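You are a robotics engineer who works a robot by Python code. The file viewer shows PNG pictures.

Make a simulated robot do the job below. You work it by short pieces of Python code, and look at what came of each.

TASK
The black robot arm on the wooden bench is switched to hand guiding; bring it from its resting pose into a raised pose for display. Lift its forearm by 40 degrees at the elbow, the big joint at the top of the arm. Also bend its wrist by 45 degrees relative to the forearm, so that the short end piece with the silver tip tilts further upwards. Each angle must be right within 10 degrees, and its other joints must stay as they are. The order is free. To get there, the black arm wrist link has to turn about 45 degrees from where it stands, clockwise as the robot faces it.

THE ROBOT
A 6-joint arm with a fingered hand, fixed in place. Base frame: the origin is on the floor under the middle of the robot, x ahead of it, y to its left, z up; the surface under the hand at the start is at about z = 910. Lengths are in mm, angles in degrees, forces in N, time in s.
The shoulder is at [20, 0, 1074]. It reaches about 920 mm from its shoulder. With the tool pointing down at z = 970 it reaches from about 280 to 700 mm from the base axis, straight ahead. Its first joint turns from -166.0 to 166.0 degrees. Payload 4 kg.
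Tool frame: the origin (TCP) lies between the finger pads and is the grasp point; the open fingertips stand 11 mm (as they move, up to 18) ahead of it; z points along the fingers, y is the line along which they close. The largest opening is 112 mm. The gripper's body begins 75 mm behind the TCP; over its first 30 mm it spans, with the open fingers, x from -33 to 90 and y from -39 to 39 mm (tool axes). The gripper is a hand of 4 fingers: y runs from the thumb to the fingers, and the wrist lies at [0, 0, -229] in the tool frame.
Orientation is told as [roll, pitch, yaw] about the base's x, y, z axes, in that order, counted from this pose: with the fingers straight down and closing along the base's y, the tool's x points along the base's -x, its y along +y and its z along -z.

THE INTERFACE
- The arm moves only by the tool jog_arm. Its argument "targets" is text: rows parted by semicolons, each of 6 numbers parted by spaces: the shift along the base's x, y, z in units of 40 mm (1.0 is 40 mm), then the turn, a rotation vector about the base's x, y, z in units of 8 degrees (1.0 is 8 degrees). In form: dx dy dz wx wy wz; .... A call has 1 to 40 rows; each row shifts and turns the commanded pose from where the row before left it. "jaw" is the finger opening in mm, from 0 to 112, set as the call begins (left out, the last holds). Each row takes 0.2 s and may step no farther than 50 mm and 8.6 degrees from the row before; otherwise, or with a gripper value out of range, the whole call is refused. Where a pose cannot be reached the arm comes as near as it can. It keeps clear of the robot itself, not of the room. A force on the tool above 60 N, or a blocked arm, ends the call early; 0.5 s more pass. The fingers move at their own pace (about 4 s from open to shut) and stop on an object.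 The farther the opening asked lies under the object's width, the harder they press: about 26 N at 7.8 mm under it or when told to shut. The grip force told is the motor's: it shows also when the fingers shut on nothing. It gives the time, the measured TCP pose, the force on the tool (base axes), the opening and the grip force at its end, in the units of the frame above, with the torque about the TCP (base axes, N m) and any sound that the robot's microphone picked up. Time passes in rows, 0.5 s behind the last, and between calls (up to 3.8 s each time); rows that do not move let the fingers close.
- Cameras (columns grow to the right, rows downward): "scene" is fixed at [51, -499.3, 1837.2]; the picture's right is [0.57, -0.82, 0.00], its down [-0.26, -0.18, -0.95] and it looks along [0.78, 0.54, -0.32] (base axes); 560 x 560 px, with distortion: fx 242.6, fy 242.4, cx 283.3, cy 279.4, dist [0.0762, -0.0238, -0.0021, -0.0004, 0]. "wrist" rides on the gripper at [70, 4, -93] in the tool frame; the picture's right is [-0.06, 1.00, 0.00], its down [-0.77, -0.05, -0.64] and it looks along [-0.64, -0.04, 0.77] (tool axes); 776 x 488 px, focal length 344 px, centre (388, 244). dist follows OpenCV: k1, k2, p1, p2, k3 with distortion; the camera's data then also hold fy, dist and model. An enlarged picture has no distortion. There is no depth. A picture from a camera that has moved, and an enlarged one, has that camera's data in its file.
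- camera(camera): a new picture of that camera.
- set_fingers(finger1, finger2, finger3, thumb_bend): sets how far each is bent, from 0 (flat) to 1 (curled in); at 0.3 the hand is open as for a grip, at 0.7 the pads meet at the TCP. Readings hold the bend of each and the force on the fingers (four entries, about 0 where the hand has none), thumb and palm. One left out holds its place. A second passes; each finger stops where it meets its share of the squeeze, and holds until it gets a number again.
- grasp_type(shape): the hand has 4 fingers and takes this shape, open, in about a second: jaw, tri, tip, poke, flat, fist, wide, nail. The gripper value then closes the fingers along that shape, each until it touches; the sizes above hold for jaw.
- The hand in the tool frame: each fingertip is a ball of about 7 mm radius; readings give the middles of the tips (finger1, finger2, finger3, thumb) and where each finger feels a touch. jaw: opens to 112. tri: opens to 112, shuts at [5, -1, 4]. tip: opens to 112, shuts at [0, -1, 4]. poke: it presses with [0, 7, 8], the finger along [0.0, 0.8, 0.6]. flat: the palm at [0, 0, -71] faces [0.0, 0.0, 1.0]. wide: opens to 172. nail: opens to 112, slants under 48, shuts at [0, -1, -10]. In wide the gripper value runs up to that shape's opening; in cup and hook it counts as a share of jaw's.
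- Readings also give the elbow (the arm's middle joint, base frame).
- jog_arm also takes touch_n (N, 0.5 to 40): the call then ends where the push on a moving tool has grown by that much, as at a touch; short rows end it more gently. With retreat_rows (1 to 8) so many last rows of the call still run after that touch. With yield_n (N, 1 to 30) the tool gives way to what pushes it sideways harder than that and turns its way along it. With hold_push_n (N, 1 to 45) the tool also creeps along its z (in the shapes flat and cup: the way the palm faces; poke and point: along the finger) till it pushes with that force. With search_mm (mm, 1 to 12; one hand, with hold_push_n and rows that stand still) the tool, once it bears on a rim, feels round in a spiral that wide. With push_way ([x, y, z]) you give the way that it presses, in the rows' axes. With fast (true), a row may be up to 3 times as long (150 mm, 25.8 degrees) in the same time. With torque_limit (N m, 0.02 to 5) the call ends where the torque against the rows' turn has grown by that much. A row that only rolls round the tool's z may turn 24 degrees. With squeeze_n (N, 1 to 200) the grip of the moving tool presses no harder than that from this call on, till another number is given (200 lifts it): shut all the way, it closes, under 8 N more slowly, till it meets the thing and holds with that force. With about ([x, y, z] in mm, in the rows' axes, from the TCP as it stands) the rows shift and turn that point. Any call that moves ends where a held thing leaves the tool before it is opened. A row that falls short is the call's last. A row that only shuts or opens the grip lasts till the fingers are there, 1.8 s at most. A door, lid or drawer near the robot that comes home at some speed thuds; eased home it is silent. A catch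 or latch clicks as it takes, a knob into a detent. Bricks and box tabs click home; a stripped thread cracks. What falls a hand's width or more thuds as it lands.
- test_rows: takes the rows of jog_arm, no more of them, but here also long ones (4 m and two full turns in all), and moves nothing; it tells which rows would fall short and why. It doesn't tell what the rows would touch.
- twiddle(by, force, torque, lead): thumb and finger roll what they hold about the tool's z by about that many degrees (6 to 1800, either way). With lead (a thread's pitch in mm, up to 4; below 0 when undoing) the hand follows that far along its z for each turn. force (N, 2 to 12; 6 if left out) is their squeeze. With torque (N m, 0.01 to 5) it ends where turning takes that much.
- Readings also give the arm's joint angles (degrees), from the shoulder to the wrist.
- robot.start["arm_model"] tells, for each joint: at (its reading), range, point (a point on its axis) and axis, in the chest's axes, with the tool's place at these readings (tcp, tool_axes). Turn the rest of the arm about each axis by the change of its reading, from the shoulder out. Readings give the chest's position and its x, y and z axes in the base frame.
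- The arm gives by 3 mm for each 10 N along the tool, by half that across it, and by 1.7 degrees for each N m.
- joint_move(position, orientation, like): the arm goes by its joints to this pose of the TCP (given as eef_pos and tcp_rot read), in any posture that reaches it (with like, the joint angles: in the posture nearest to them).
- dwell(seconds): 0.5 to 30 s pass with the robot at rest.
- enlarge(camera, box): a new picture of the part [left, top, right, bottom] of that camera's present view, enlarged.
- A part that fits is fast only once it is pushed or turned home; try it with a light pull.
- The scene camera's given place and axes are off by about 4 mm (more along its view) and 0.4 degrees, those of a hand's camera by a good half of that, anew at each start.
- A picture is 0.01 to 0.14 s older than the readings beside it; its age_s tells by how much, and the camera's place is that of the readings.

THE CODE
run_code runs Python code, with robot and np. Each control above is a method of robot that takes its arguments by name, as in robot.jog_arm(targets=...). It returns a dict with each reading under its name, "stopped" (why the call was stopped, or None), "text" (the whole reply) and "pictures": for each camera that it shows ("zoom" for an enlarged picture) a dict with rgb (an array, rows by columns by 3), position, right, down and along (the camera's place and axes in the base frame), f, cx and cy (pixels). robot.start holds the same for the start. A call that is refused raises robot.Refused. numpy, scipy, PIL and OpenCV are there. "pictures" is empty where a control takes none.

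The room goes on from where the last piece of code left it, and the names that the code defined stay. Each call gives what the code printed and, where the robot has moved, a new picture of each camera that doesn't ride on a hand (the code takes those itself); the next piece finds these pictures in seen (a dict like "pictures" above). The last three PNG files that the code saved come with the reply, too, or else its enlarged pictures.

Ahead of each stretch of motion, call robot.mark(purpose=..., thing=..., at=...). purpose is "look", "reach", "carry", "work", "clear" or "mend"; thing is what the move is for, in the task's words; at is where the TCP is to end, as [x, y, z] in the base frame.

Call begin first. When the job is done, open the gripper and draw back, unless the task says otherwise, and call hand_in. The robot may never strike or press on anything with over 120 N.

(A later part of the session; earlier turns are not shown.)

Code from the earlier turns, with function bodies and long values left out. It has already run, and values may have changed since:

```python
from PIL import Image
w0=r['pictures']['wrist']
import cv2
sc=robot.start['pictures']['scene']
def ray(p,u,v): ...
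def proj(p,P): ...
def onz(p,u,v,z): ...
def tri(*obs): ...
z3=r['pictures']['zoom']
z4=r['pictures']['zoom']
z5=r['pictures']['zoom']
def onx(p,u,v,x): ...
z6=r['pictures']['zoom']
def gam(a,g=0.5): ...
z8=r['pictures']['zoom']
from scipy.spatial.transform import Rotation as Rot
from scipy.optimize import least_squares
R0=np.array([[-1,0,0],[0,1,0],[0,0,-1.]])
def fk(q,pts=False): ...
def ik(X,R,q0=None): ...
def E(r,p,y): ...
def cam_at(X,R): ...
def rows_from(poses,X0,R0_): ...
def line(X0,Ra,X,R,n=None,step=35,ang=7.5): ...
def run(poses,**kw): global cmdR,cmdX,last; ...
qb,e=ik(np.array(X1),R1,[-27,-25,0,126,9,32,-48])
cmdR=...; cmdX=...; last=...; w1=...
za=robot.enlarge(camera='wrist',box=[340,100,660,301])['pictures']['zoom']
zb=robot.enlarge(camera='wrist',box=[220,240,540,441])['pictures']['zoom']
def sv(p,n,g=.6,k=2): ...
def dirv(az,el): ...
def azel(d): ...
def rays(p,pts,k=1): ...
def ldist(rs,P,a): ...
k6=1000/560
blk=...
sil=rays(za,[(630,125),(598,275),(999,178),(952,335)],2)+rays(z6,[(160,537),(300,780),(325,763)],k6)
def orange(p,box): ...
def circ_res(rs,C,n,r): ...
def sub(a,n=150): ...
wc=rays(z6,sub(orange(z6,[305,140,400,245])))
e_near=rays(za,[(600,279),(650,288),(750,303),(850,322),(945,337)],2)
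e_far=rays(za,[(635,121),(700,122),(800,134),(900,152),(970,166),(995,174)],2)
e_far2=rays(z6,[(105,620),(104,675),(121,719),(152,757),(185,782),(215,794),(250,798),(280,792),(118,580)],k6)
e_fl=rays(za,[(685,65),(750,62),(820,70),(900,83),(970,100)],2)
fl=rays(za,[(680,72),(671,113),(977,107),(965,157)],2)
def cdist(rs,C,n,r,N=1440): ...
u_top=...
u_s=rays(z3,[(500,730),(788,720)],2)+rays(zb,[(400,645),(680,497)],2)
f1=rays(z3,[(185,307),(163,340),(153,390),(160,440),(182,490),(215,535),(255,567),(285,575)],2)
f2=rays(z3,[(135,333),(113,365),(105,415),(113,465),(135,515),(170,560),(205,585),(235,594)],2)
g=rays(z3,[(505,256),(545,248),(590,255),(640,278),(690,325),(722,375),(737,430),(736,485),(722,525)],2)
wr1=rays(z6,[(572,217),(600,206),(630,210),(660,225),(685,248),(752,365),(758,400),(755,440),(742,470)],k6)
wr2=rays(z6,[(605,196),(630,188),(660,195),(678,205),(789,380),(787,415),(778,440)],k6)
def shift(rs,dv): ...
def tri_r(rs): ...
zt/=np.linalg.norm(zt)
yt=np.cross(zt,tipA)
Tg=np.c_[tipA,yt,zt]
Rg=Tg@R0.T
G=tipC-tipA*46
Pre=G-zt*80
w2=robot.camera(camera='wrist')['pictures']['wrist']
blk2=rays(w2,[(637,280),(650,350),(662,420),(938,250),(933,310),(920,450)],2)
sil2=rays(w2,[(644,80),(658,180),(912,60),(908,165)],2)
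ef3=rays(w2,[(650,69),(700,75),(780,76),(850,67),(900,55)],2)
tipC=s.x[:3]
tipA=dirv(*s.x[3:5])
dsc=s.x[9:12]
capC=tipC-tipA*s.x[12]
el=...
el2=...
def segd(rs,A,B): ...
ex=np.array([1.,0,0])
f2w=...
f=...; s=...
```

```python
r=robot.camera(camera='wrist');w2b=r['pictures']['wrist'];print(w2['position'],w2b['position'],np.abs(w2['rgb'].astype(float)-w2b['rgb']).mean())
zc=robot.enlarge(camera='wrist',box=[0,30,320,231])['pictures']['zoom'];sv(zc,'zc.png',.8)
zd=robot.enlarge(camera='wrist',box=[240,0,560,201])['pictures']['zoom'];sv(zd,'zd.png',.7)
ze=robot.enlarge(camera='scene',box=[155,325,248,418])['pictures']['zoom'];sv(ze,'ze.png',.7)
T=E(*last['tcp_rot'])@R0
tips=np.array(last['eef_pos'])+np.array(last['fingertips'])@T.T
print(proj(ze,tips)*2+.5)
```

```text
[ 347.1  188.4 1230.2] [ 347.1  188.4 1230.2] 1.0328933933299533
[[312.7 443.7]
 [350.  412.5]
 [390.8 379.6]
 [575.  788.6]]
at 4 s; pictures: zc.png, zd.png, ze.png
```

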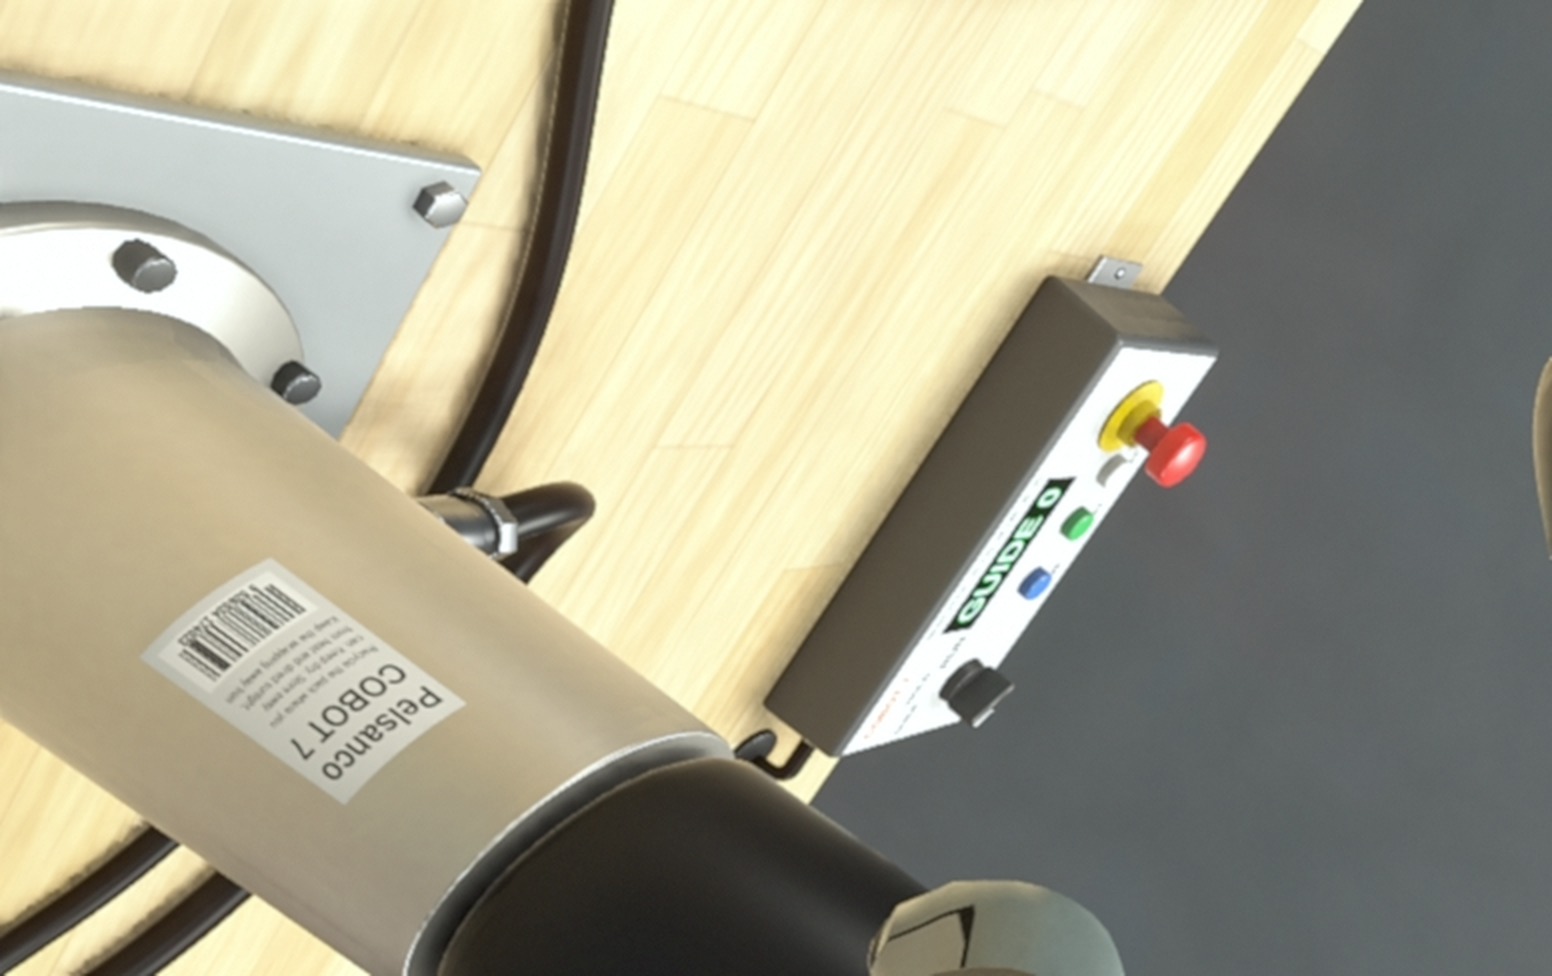

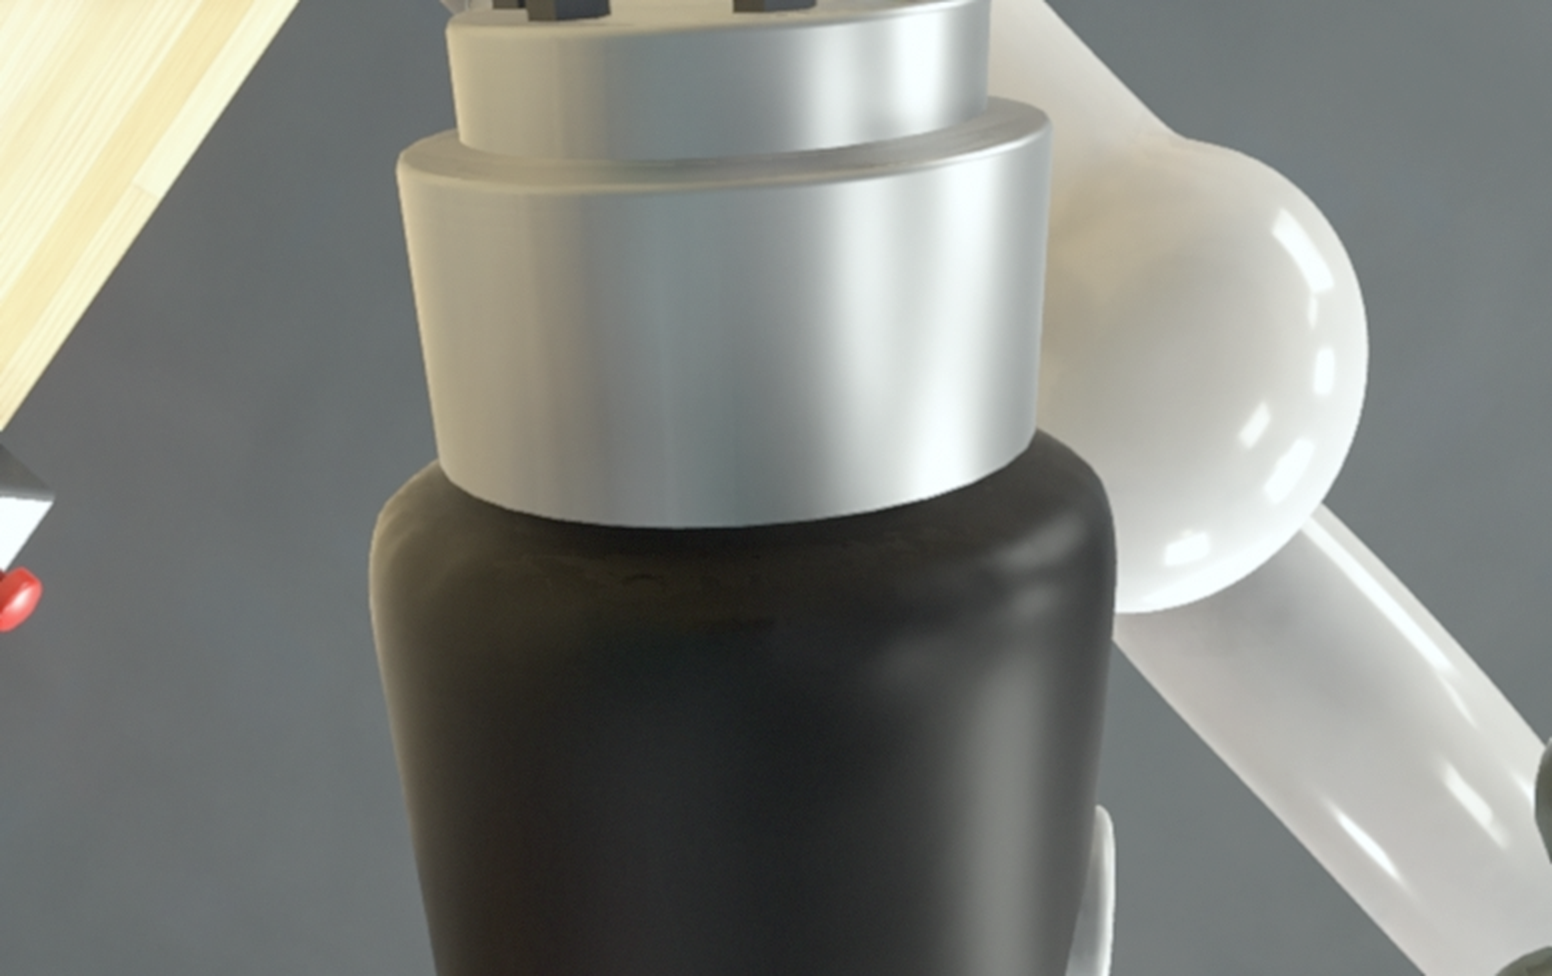

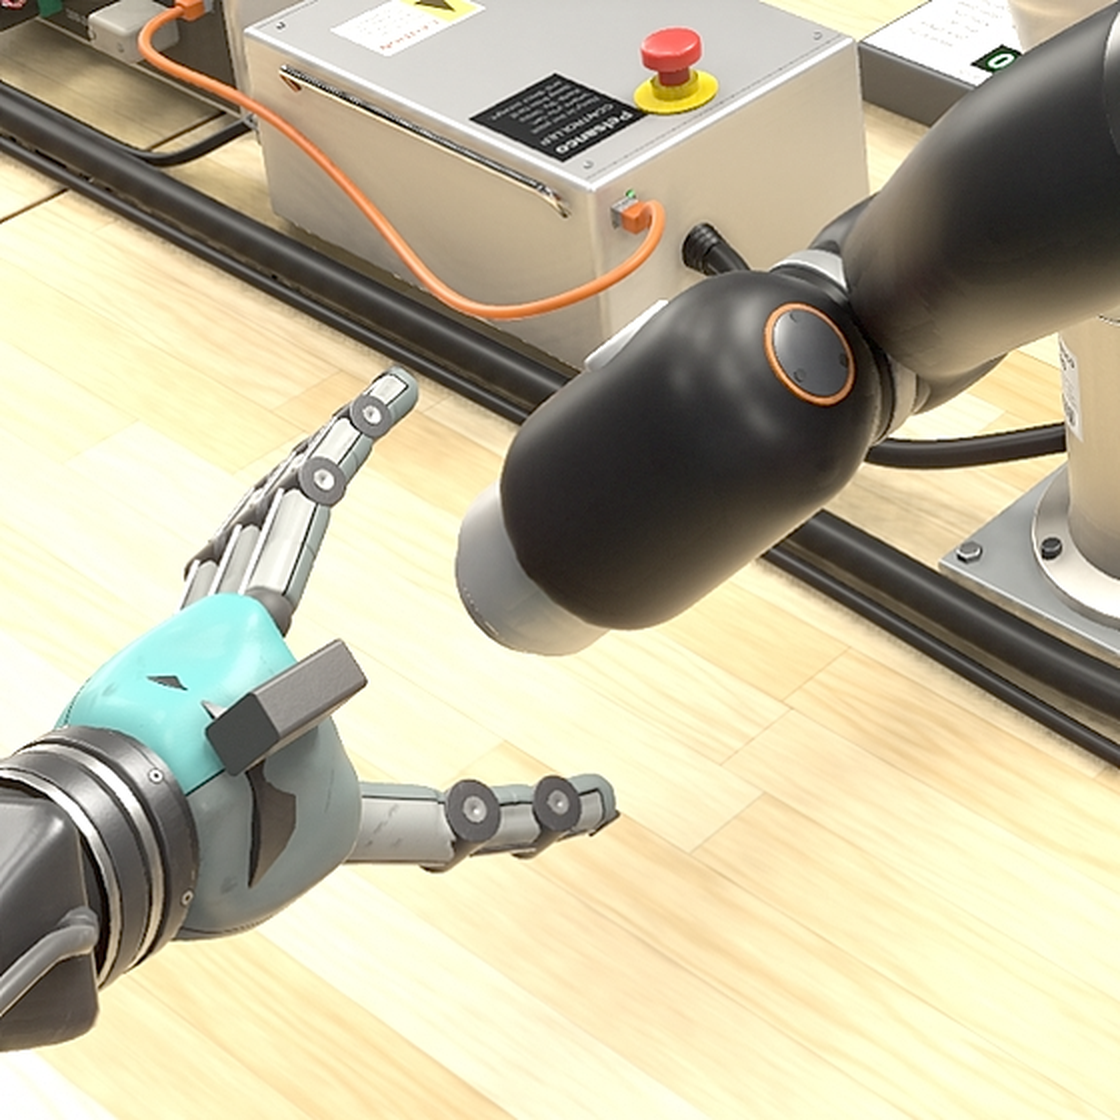

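```python
def axes(p): return np.c_[p['right'],p['down'],p['along']]
camtab={}
def reg(p): camtab[tuple(np.round(p['position'],0))]=axes(p)
for p in (sc,w0,z5,z8,w1,za,zb,w2,zc,zd): reg(p)
print(list(camtab))
def corr(rs,c):
    out=[];cache={}
    for o,d in rs:
        key=tuple(np.round(o,0))
        if key not in cache:
            A=camtab[key];cc=c[:6] if o[2]>1800 else c[6:12]
            cache[key]=(A@cc[:3],Rot.from_rotvec(A@np.radians(cc[3:])).as_matrix())
        dt,Rr=cache[key];out.append((o+dt,Rr@d))
    return out
tracks=[rays(z4,[(127,377)])+rays(z5,[(477,54)])+rays(w1,[(485,210)],2),
 rays(z4,[(318,496)])+rays(z5,[(277,65)])+rays(w1,[(332,328)],2),
 rays(z4,[(422,323)])+rays(z5,[(318,191)]),
 rays(z5,[(492,184)])+rays(w1,[(590,286)],2)+rays(zc,[(446,208)],2),
 rays(z3,[(1064,741)],2)+rays(z5,[(486,438)])+rays(w1,[(719,423)],2)+rays(zc,[(1176,455)],2),
 rays(z4,[(174,172)])+rays(z5,[(300,357)])+rays(zb,[(174,246)],2)+rays(w2,[(268,658)],2),
 rays(ze,[(672,49)],2)+rays(z8,[(661,281)])+rays(w1,[(1315,42)],2),
 rays(zb,[(770,744)],2)+rays(w2,[(677,713)],2),
 rays(ze,[(969,550)],2)+rays(z8,[(124,104)])[:0]+[] ]
tracks=[t for t in tracks if len(t)>1]
sil3=rays(zd,[(402,200),(420,340),(437,450),(1050,150),(1043,300),(1037,410)],2)
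ef4=rays(zd,[(420,178),(500,192),(600,194),(700,192),(800,183),(900,169),(1000,146),(1040,128)],2)
en4=rays(zd,[(460,488),(520,513),(600,525),(700,527),(800,520),(900,503),(980,476),(1025,450)],2)
blk3=rays(zd,[(380,660),(405,800),(430,940),(1112,640),(1100,760)],2)
ftr=rays(ze,[(397,388),(594,797)],2)
prior=np.array([4,4,6,.4,.4,.4,2.3,2.3,3,.23,.23,.23])
def f(v,pr=False):
    c=v[:12];P=v[12:15];a=dirv(v[15],v[16]);r,L,r2,L2,tc,rc,rb=v[17:24];C=lambda x:corr(x,c)
    tr=[]
    for t in tracks:
        rs=C(t);X,_=tri_r(rs)
        for o,d in rs: tr+=list(np.cross(X-o,d)/np.linalg.norm(X-o)/.002)
    ft=np.concatenate([np.cross(X-o,d)/2 for X,(o,d) in zip(tips[2:],C(ftr))])
    geo=np.r_[ldist(C(sil+sil3),P,a)-r,cdist(C(e_far+ef4+e_far2),P,a,r,360),cdist(C(e_near+en4),P-a*L,a,r,360),ldist(C(fl),P,a)-r2,cdist(C(e_fl),P+a*L2,a,r2,360),
      .3*circ_res(C(wc[::3]),P-a*tc,a,rc),ldist(C(blk+blk3),P,a)-rb]/.6
    if pr: print('rms',np.std(tr),ft,np.std(geo))
    return np.r_[c/prior,tr,ft,geo]
s=least_squares(f,np.r_[np.zeros(12),524,212,1203,115,-42.5,29.5,25,23,10,134,16,39]);f(s.x,True)
cc=s.x[:12];print(np.round(cc,2).tolist(),s.x[12:])
tipC=s.x[12:15];tipA=dirv(*s.x[15:17]);capC=tipC-tipA*s.x[21];capR=s.x[22];geo0=s.x[17:24].copy()
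C=lambda x:corr(x,cc)
def f(v):
    P=v[:3];return np.r_[cdist(C(g),P,ex,v[3])*3,segd(C(el),P-ex*8,P-ex*v[4])-v[5],segd(C(el2),P+ex*15,P+ex*v[6])-v[7]]
s=least_squares(f,[666,-102,1416,50,30,52,60,50]);print('elbow',s.x,s.fun)
def f(v): return np.r_[cdist(C(u_top),v[:3],dirv(0,90)+np.r_[v[3:5],0]/57.3,v[5]),ldist(C(u_s),v[:3],dirv(0,90)+np.r_[v[3:5],0]/57.3)-v[5]]
s=least_squares(f,[700,-103,1300,0,0,45]);print('upper ring',s.x)
def f(v):
    P=v[:3];a=dirv(v[3],v[4]); return np.r_[cdist(C(f1),P,a,v[5]),cdist(C(f2+f2w),P+a*v[6],a,v[5])]
s=least_squares(f,[630,-11,1395,103,-34,43,19]);print('fore ring',s.x);FR=s.x.copy()
for t in tracks: print(tri_r(C(t))[0])
for x in (655,660,665,670):
    def f(v): return cdist(C(g),np.array([x,v[0],v[1]]),ex,v[2])
    print('gap',x,least_squares(f,[-103,1410,50]).x)
for x in (580,590,600,610):
    def f(v):
        P=np.array([x,v[0],v[1]]); return np.r_[cdist(C(wr1),P,ex,v[2]),cdist(C(wr2),P+ex*v[3],ex,v[2])]
    s=least_squares(f,[150,1265,35,10]);d=s.x[:2]-tipC[1:];a2=tipA[1:]
    print(x,s.x,'t',-(d@a2)/(a2@a2),'off',(a2[0]*d[1]-a2[1]*d[0])/np.linalg.norm(a2))
```

```text
[(np.float64(51.0), np.float64(-499.0), np.float64(1837.0)), (np.float64(222.0), np.float64(23.0), np.float64(1384.0)), (np.float64(239.0), np.float64(133.0), np.float64(1286.0)), (np.float64(347.0), np.float64(188.0), np.float64(1230.0))]
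rms 0.3683962304275058 [ 0.5 -0.8 -0.6 -0.4 -1.1 -1.3] 0.40364245316007175
[-1.78, -3.65, 0.54, -0.18, 0.24, 0.57, 1.49, -1.88, -1.63, 0.4, -0.03, -0.26] [ 523.9  216.1 1200.3  114.6  -42.4   29.7   25.7   23.8    9.8  135.1
   15.9   39.3]
Traceback (most recent call last):
  File "code15", line 49, in <module>
    s=least_squares(f,[666,-102,1416,50,30,52,60,50]);print('elbow',s.x,s.fun)
  File "code15", line 48, in f
    P=v[:3];return np.r_[cdist(C(g),P,ex,v[3])*3,segd(C(el),P-ex*8,P-ex*v[4])-v[5],segd(C(el2),P+ex*15,P+ex*v[6])-v[7]]
                                                      ~^^^^
  File "code15", line 46, in <lambda>
    C=lambda x:corr(x,cc)
               ~~~~^^^^^^
  File "code15", line 12, in corr
    A=camtab[key];cc=c[:6] if o[2]>1800 else c[6:12]
      ~~~~~~^^^^^
KeyError: (np.float64(55.0), np.float64(-502.0), np.float64(1844.0))
at 4 s; pictures: none, as the robot has not moved
```

```python
el=shift(el,-dsc);el2=shift(el2,-dsc)
def f(v):
    P=v[:3];return np.r_[cdist(C(g),P,ex,v[3])*3,segd(C(el),P-ex*8,P-ex*v[4])-v[5],segd(C(el2),P+ex*15,P+ex*v[6])-v[7]]
s=least_squares(f,[666,-102,1416,50,30,52,60,50]);print('elbow',s.x,s.fun)
def f(v): return np.r_[cdist(C(u_top),v[:3],dirv(0,90)+np.r_[v[3:5],0]/57.3,v[5]),ldist(C(u_s),v[:3],dirv(0,90)+np.r_[v[3:5],0]/57.3)-v[5]]
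s=least_squares(f,[700,-103,1300,0,0,45]);print('upper ring',s.x)
def f(v):
    P=v[:3];a=dirv(v[3],v[4]); return np.r_[cdist(C(f1),P,a,v[5]),cdist(C(f2+f2w),P+a*v[6],a,v[5])]
s=least_squares(f,[630,-11,1395,103,-34,43,19]);print('fore ring',s.x);FR=s.x.copy()
for t in tracks: print(tri_r(C(t))[0])
for x in (655,660,665,670):
    def f(v): return cdist(C(g),np.array([x,v[0],v[1]]),ex,v[2])
    print('gap',x,least_squares(f,[-103,1410,50]).x)
for x in (580,590,600,610):
    def f(v):
        P=np.array([x,v[0],v[1]]); return np.r_[cdist(C(wr1),P,ex,v[2]),cdist(C(wr2),P+ex*v[3],ex,v[2])]
    s=least_squares(f,[150,1265,35,10]);d=s.x[:2]-tipC[1:];a2=tipA[1:]
    print(x,s.x,'t',-(d@a2)/(a2@a2),'off',(a2[0]*d[1]-a2[1]*d[0])/np.linalg.norm(a2))
zt=np.array([1,0,0])-tipA*tipA[0];zt/=np.linalg.norm(zt);yt=np.cross(zt,tipA)
Tg=np.c_[tipA,yt,zt]
for a_,b_,c_ in [((948,603),(297,362),(937,334)),((897,762),(412,268),(930,436))]:
    X,e=tri_r(C(rays(za,[a_],2)+rays(z6,[b_],k6)+rays(w2,[c_],2)));print('white',X,np.array(e),(X-tipC)@Tg)
```

```text
elbow [ 672.2 -100.7 1411.9   51.    33.2   51.4   61.    53.7] [ 0.1  0.3  0.3  1.2  1.   1.6  0.3  1.4  0.9 -5.  -2.3 -0.8  0.1  1.4
  0.   1.5  0.2  0.2  1.2  1.1  0.1 -1.5  0.2  0.8  0.9  0.7  0.9  0.2
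 -0.4  0.6 -0.1 -0.7 -1.6 -0.6  0.2 -0.5 -0.7 -0.6  1.8  2.6]
upper ring [ 707.   -99.4 1302.5   -0.4   -0.    45. ]
fore ring [ 617.5  -20.1 1406.1  103.8  -33.9   41.4   18.7]
[651.9 -23.4 914. ]
[ 652.7 -177.1  914.6]
[ 806.3 -177.4  914. ]
[804.1 -23.3 914.4]
[1173.3  -55.5  971. ]
[ 606.6  -99.9 1175. ]
[ 928.6  649.4 1055.9]
[ 692.   -55.  1360.3]
gap 655 [-112.1 1424.5   49. ]
gap 660 [-109.  1421.    49.4]
gap 665 [-105.8 1417.6   49.8]
gap 670 [-102.6 1414.1   50.3]
580 [ 136.5 1277.7   31.7    7.9] t 116.64917562423331 off -1.7341115877468305
590 [ 148.5 1267.    32.3    8.1] t 99.8377361634844 off -0.7653318028077715
600 [ 160.5 1256.4   32.9    8.2] t 83.02629647916555 off 0.203447970798201
610 [ 172.4 1245.8   33.5    8.4] t 66.21485699941857 off 1.1722277572730355
white [ 539.   198.3 1274.8] [1.6 0.6 1.4] [-66.8  40.   -5.7]
white [ 553.2  177.5 1296.6] [1.6 0.8 1.7] [-99.8  40.7  -1.4]
at 4 s; pictures: none, as the robot has not moved
```

```python
Rg=Tg@R0.T; G=tipC-tipA*45+zt*3
robot.mark(purpose='reach',thing='black arm end piece with the silver tip',at=G.round(1).tolist())
run(line(cmdX,cmdR,G,Rg,step=18))
w3=robot.camera(camera='wrist')['pictures']['wrist']; sv(w3,'w3.png',.6)
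if np.linalg.norm(last['contact_force'])<3 and max(last['finger forces'])<1:
    run([(cmdX,cmdR)]*3,jaw=66)
    w4=robot.camera(camera='wrist')['pictures']['wrist']; sv(w4,'w4.png',.6)
zf=robot.enlarge(camera='scene',box=[165,315,258,408])['pictures']['zoom'];sv(zf,'zf.png',.7)
```

```text
time_s: 5.7
eef_pos: [541.5, 184.2, 1228.0]
tcp_rot: [73.0, -42.4, -65.5]
contact_force: [-0.2, 0.5, -0.1]
ft_torque: [0.02, 0.0, -0.03]
opening: 111.9
gripper_force: 0.0
shape: jaw
bend: [0.3, 0.3, 0.3, 0.3]
finger forces: [0.2, 0.0, 0.0, 0.0, 0.0, 0.0]
fingertips: [[18.5, 62.2, 5.3], [0.5, 62.2, 5.2], [-19.3, 61.8, 4.5], [0.2, -63.7, 2.9]]
joint angles: [-27.9, 7.6, 0.0, 125.5, 16.9, -29.1, -31.9]
elbow: [99.1, 38.8, 1452.7]
joints allow a turn about the tool's z of: [200.0, -140.0]
chest position: [-0.7, 0.6, 1074.1]
chest axes: [[1.0, 0.0, -0.0001], [0.0, 1.0, 0.0], [0.0001, 0.0, 1.0]]
time_s: 8.0
eef_pos: [540.7, 186.8, 1230.2]
tcp_rot: [73.1, -42.6, -65.4]
contact_force: [1.0, 4.2, 3.0]
mean force: [0.8, 1.79, 0.74]
ft_torque: [-0.12, -0.04, 0.07]
opening: 67.8
gripper_force: 7.0
shape: jaw
bend: [0.5, 0.44, 0.44, 0.46]
finger forces: [4.4, 6.0, 5.8, 0.0, 9.4, 0.0]
fingertips: [[19.4, 35.1, 3.3], [0.4, 44.0, 3.9], [-18.3, 42.7, 3.8], [0.4, -43.0, 3.3]]
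touch: [[15.1, 34.4, 2.8], [0.4, 39.4, 3.3], [-19.7, 38.4, 2.1], [0.5, -38.5, -4.7]]
joint angles: [-28.0, 7.6, 0.0, 125.4, 16.7, -29.2, -32.3]
elbow: [99.1, 38.8, 1452.7]
joints allow a turn about the tool's z of: [200.0, -140.0]
chest position: [-0.8, 0.7, 1074.1]
chest axes: [[1.0, 0.0, 0.0], [0.0, 1.0, -0.0001], [0.0, 0.0001, 1.0]]
at 8 s; pictures: scene, w3.png, w4.png, zf.png
```

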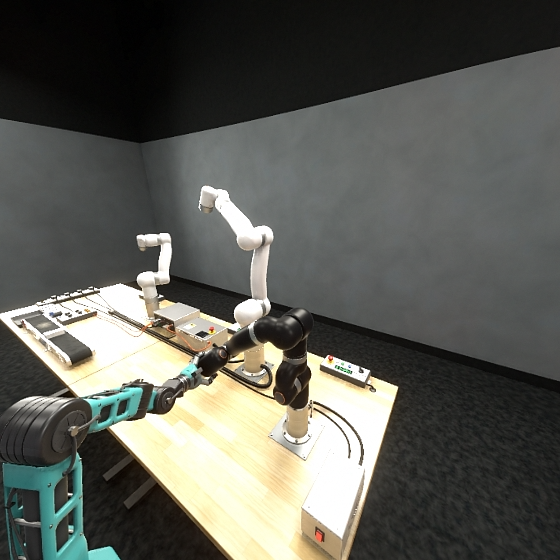

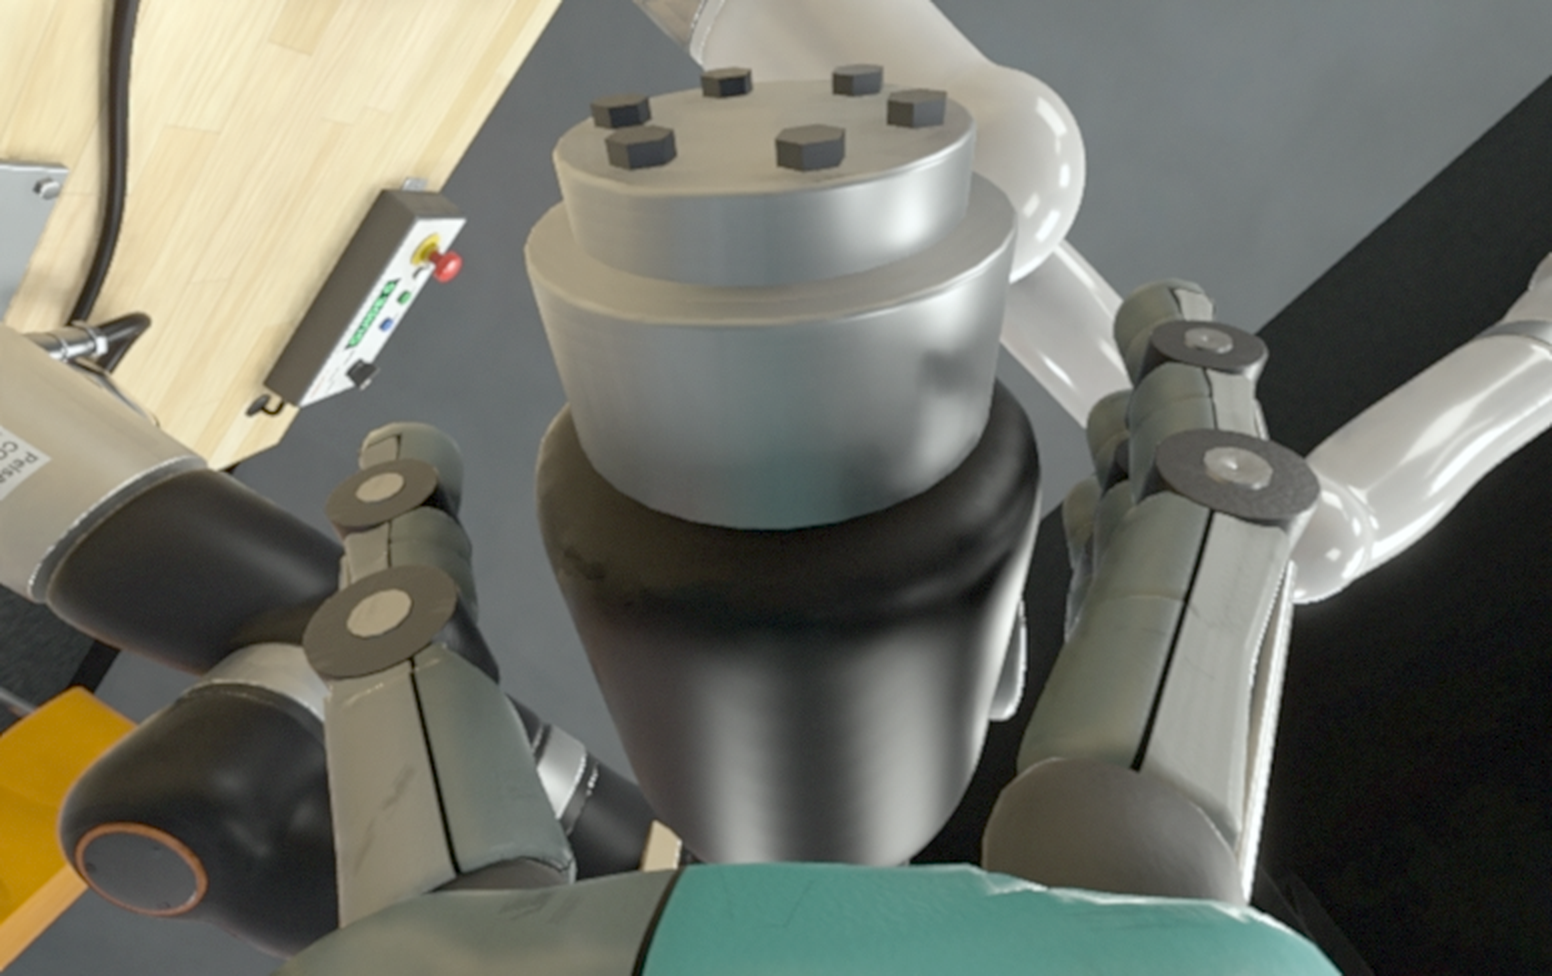

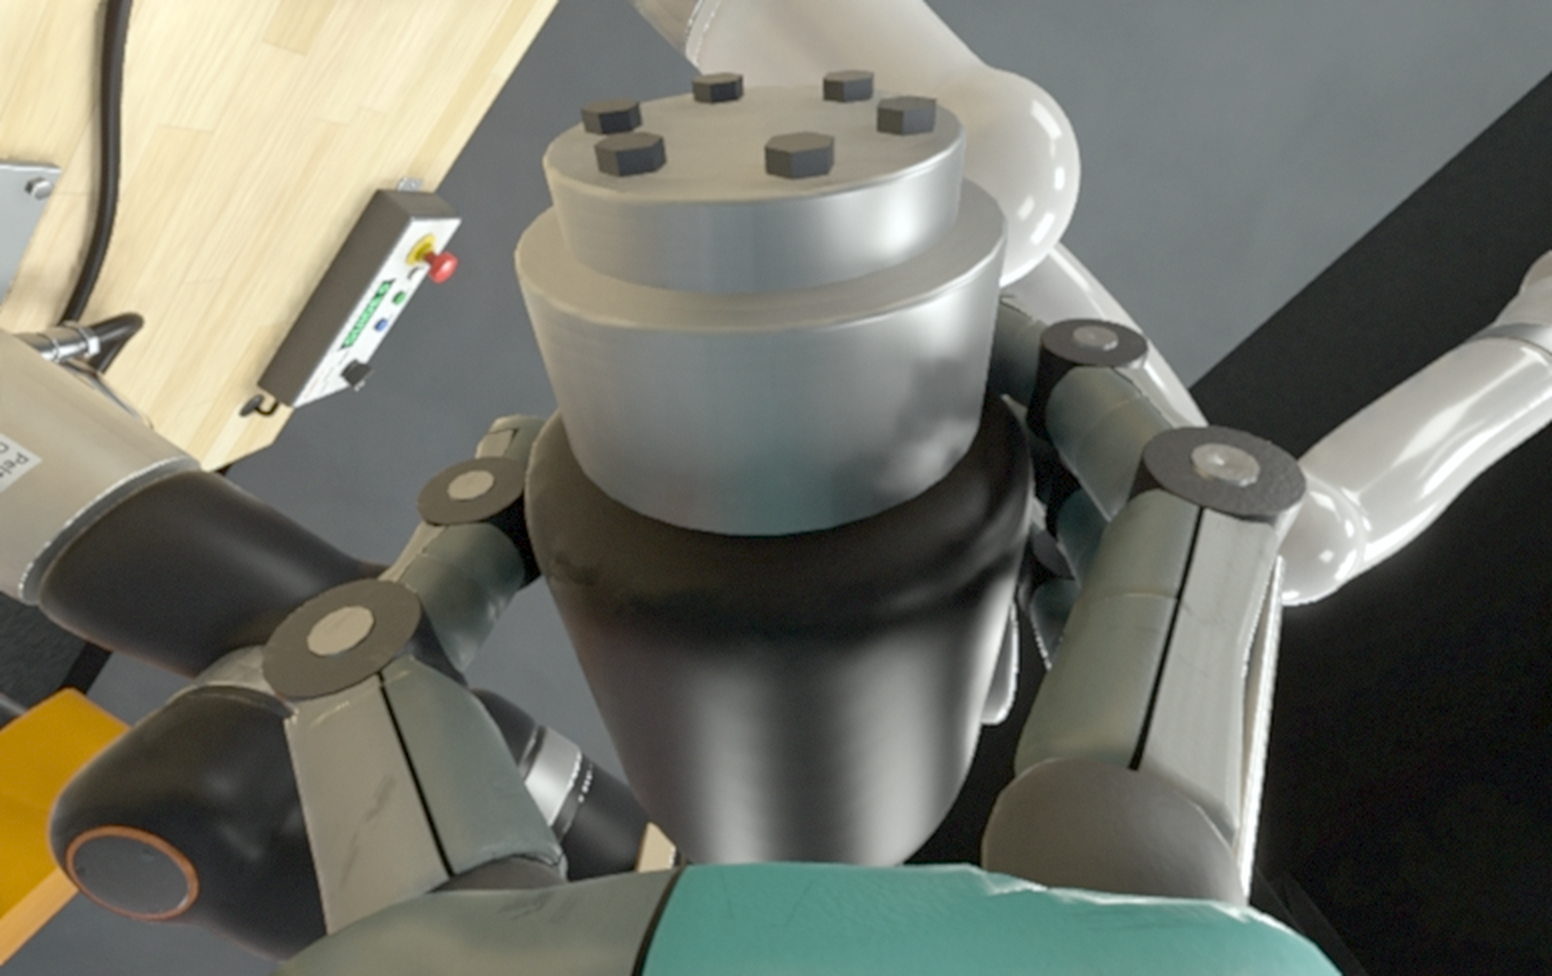

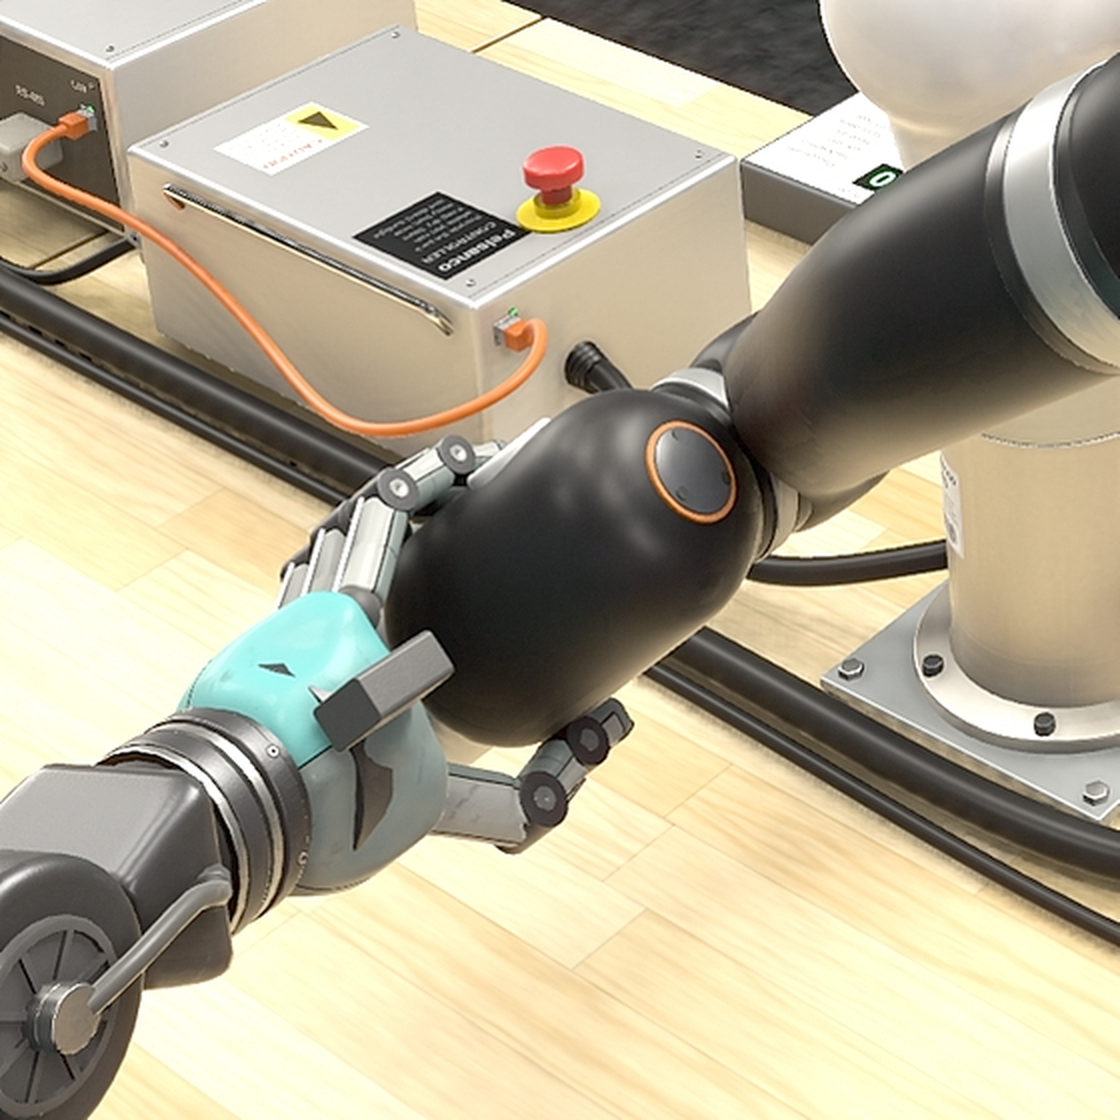

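```python
Ec=np.array([672,-100.5,1412.]);Wc=np.array([594,153,1263.])
def Rx(a): return Rot.from_rotvec([np.radians(a),0,0]).as_matrix()
def mv(P,te,tw,W=None,Ee=None):
    W=Wc if W is None else W;Ee=Ec if Ee is None else Ee
    return Rx(te)@(Rx(tw)@(P-W)+W-Ee)+Ee
def pose(te,tw): return mv(G,te,tw),Rx(te+tw)@Rg
full=[pose(40*s,45*s) for s in np.linspace(0,1,31)[1:]]
t=robot.test_rows(targets=rows_from(full,cmdX,cmdR))['text'];print(t,full[-1][0])
q=np.array(last['joint angles'])
for X,R in full[4::5]:
    q,e=ik(X,R,q);print(q,round(e,1))
def look(n,box=[175,290,285,400]):
    z=robot.enlarge(camera='scene',box=box)['pictures']['zoom'];sv(z,'s%s.png'%n,.7)
    w=robot.camera(camera='wrist')['pictures']['wrist'];sv(w,'w%s.png'%n,.6);reg(w);return z,w
if 'every row is in reach' in t:
    robot.mark(purpose='work',thing='black arm forearm and wrist',at=full[-1][0].round(1).tolist())
    run([(cmdX,cmdR)]*2+full[:6],jaw=45)
    s5,w5=look(5)
```

```text
every row is in reach
fingertips at the last pose, as now bent (base frame): [[539.0, 218.0, 1530.0], [544.0, 198.0, 1525.0], [550.0, 185.0, 1513.0], [543.0, 253.0, 1458.0]] [ 540.6  225.3 1491.3]
[-29.6   5.9   0.  121.3  15.7 -26.9 -20.1] 0.0
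[-30.9   4.6   0.  117.2  15.2 -25.7  -8. ] 0.0
[-32.    3.5   0.  112.9  15.6 -24.7   4.4] 0.0
[-32.9   2.7   0.  108.3  16.7 -23.7  17. ] 0.0
[-33.5   2.1   0.  103.5  18.6 -22.4  29.6] 0.0
[-33.9   1.7   0.   98.3  21.1 -20.8  42.2] 0.0
time_s: 10.0
eef_pos: [540.6, 212.7, 1277.9]
tcp_rot: [80.7, -27.6, -69.5]
contact_force: [2.4, -1.3, -2.1]
ft_torque: [-0.42, -0.15, 0.12]
opening: 65.8
gripper_force: 26.1
shape: jaw
bend: [0.51, 0.44, 0.45, 0.46]
finger forces: [9.3, 10.9, 10.4, 0.0, 29.1, 0.1]
fingertips: [[18.6, 34.3, 4.1], [-0.1, 43.6, 3.8], [-19.1, 42.0, 4.7], [-0.4, -41.6, 3.0]]
touch: [[17.2, 32.1, 2.8], [1.3, 39.3, 3.4], [-18.8, 37.5, 2.6], [0.1, -38.9, -5.8]]
joint angles: [-29.8, 5.7, 0.0, 120.7, 15.2, -27.2, -18.8]
elbow: [85.2, 40.0, 1457.1]
joints allow a turn about the tool's z of: [190.0, -150.0]
chest position: [-0.7, 0.6, 1074.1]
chest axes: [[1.0, 0.0, -0.0001], [0.0, 1.0, 0.0], [0.0001, 0.0, 1.0]]
at 10 s; pictures: scene, s5.png, w5.png
```

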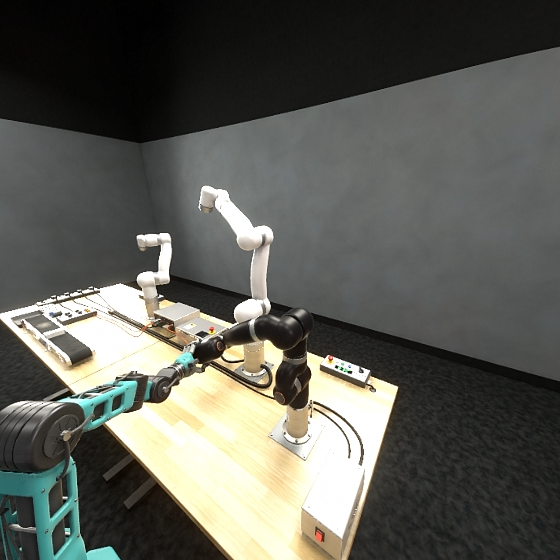

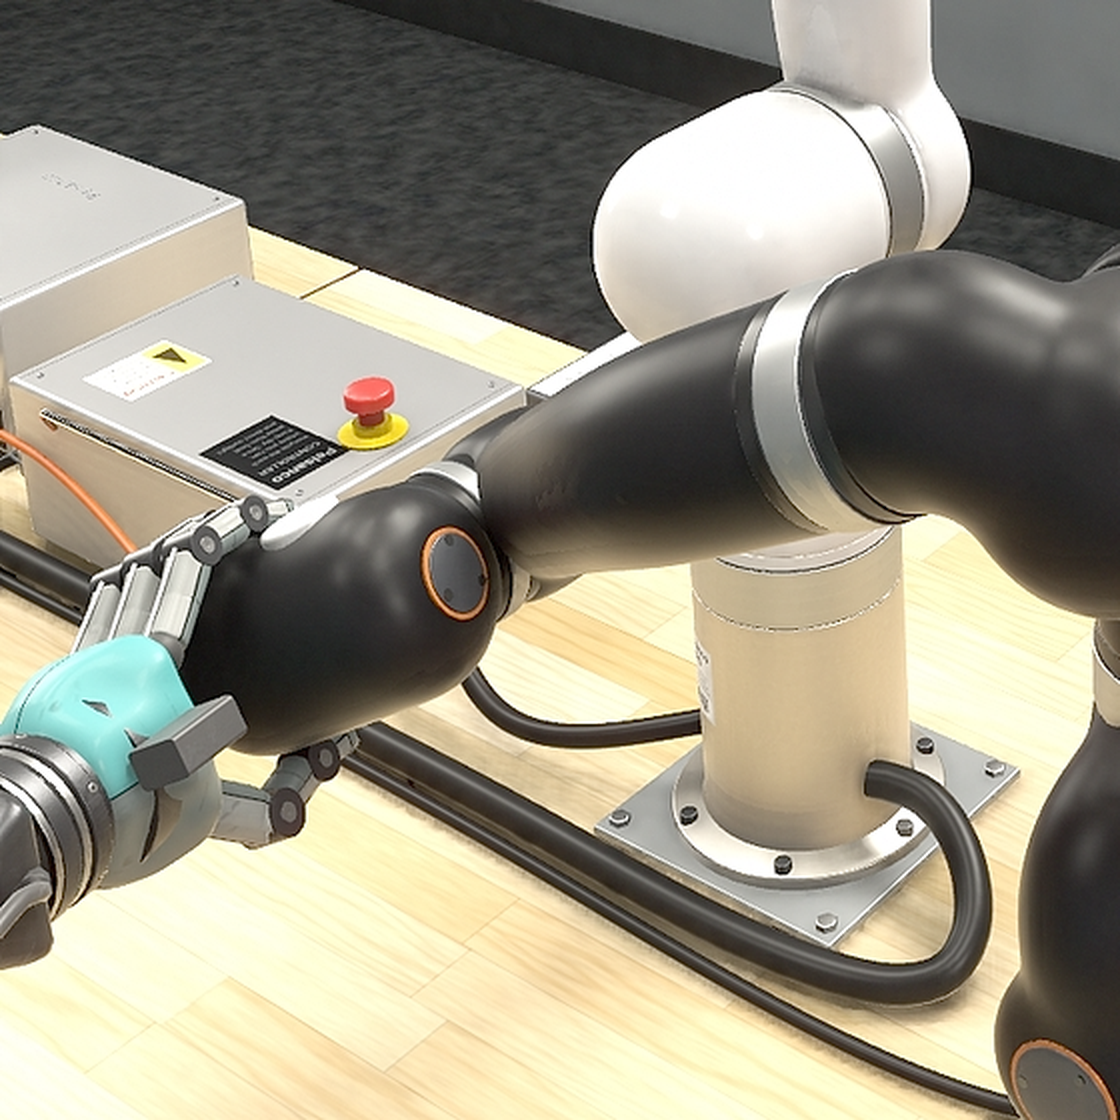

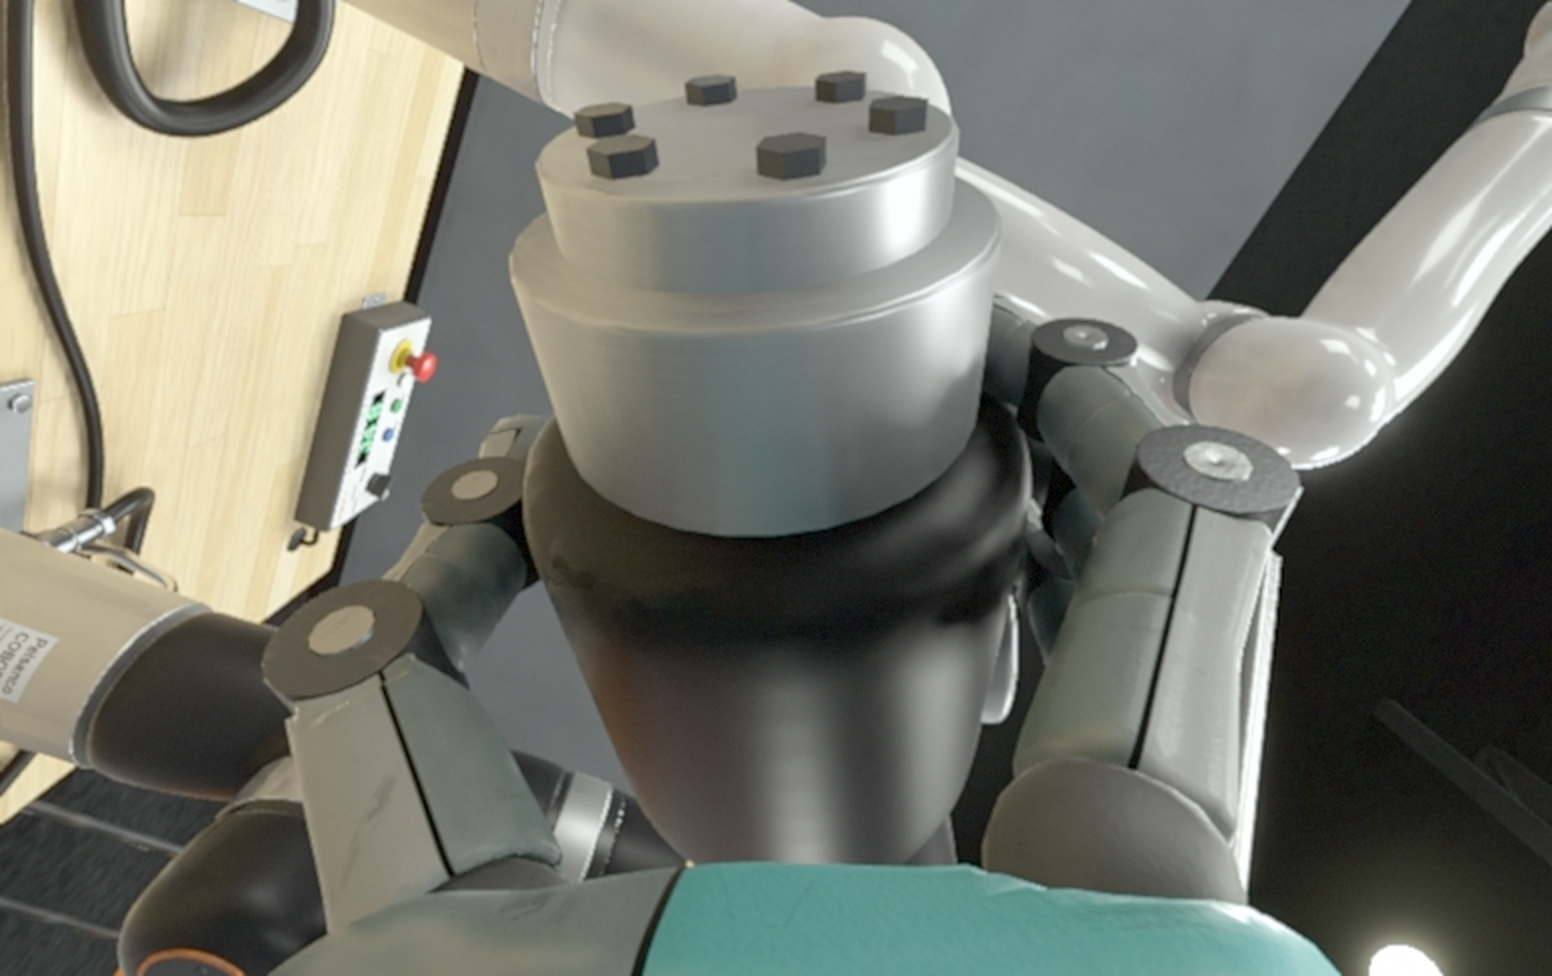

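```python
def gray(p): return cv2.cvtColor(gam(p['rgb'],.6),cv2.COLOR_RGB2GRAY).astype(np.float32)
def tshift(a,b,box,m=30):
    A=gray(a)[box[1]:box[3],box[0]:box[2]];B=gray(b);x0=max(0,box[0]-m);y0=max(0,box[1]-m)
    r=cv2.matchTemplate(B[y0:box[3]+m,x0:box[2]+m],A,cv2.TM_CCOEFF_NORMED);_,mx,_,(i,j)=cv2.minMaxLoc(r)
    pk=lambda l,c,h:.5*(l-h)/(l-2*c+h)
    try: return np.array([x0+i-box[0]+pk(*r[j,i-1:i+2]),y0+j-box[1]+pk(*r[j-1:j+2,i])]),round(mx,2)
    except Exception: return (x0+i-box[0],y0+j-box[1]),mx
def check():
    a=robot.enlarge(camera='scene',box=[240,295,335,390])['pictures']['zoom']
    b=robot.enlarge(camera='scene',box=[250,370,345,465])['pictures']['zoom']
    p=robot.enlarge(camera='scene',box=[310,340,380,410])['pictures']['zoom']
    print('px shifts (0.6mm each): elbow housing',tshift(z3,a,[330,65,445,200]),'upper ring',tshift(z3,a,[300,345,405,420]),'shoulder cap',tshift(z4,b,[140,130,210,212]))
    Image.fromarray(np.hstack([gam(a['rgb'],.6),p['rgb'][::-1,::-1]])).save('chk.png');return a
a5=check()
```

```text
px shifts (0.6mm each): elbow housing (array([ 0., -0.], dtype=float32), 1.0) upper ring (array([0., 0.], dtype=float32), 1.0) shoulder cap (array([0., 0.], dtype=float32), 1.0)
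at 10 s; pictures: chk.png
```

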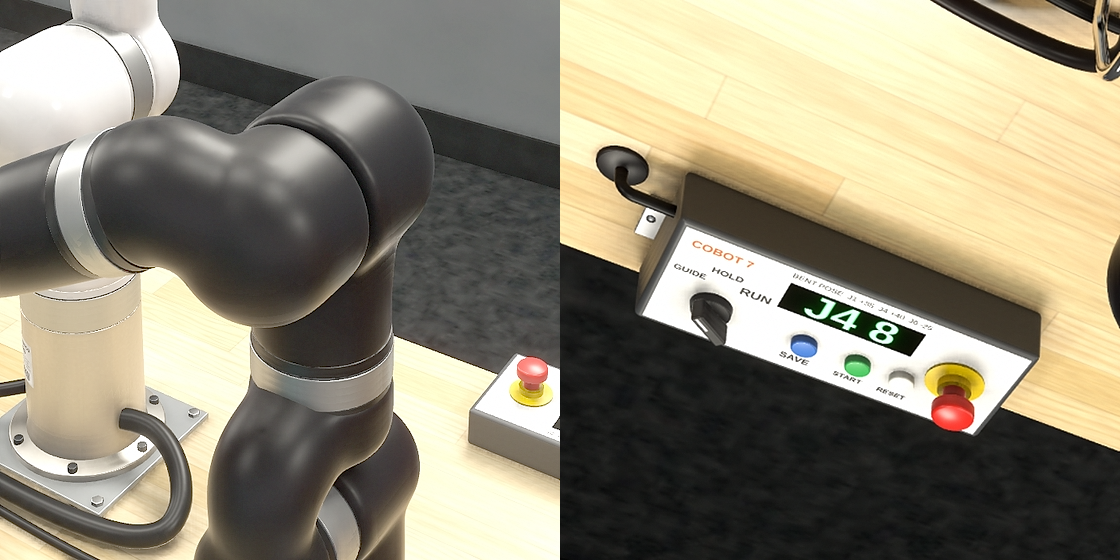

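```python
run(full[6:20])
s6,w6=look(6,[175,260,295,380]);a6=check()
```

```text
time_s: 13.2
eef_pos: [541.5, 237.8, 1404.1]
tcp_rot: [93.7, 10.3, -71.8]
contact_force: [-2.0, -0.5, -1.3]
ft_torque: [-0.41, -0.29, -0.01]
opening: 65.7
gripper_force: 25.7
shape: jaw
bend: [0.51, 0.44, 0.45, 0.46]
finger forces: [9.4, 10.8, 10.9, 0.0, 28.8, 0.0]
fingertips: [[18.6, 34.3, 4.1], [-0.1, 43.6, 3.8], [-19.1, 42.0, 4.7], [-0.4, -41.6, 3.0]]
touch: [[16.4, 31.3, 2.7], [-0.7, 38.4, 3.0], [-19.2, 37.9, 2.6], [0.1, -38.0, -5.9]]
joint angles: [-32.9, 2.5, 0.0, 108.4, 16.8, -23.8, 16.2]
elbow: [65.8, 30.8, 1459.7]
joints allow a turn about the tool's z of: [150.0, -190.0]
chest position: [-0.8, 0.6, 1074.1]
chest axes: [[1.0, 0.0, 0.0], [0.0, 1.0, 0.0], [0.0, 0.0, 1.0]]
px shifts (0.6mm each): elbow housing (array([3.9, 1.1], dtype=float32), 0.99) upper ring (array([2.2, 1.3], dtype=float32), 0.96) shoulder cap (array([0., 0.], dtype=float32), 1.0)
at 13 s; pictures: scene, s6.png, w6.png, chk.png
```

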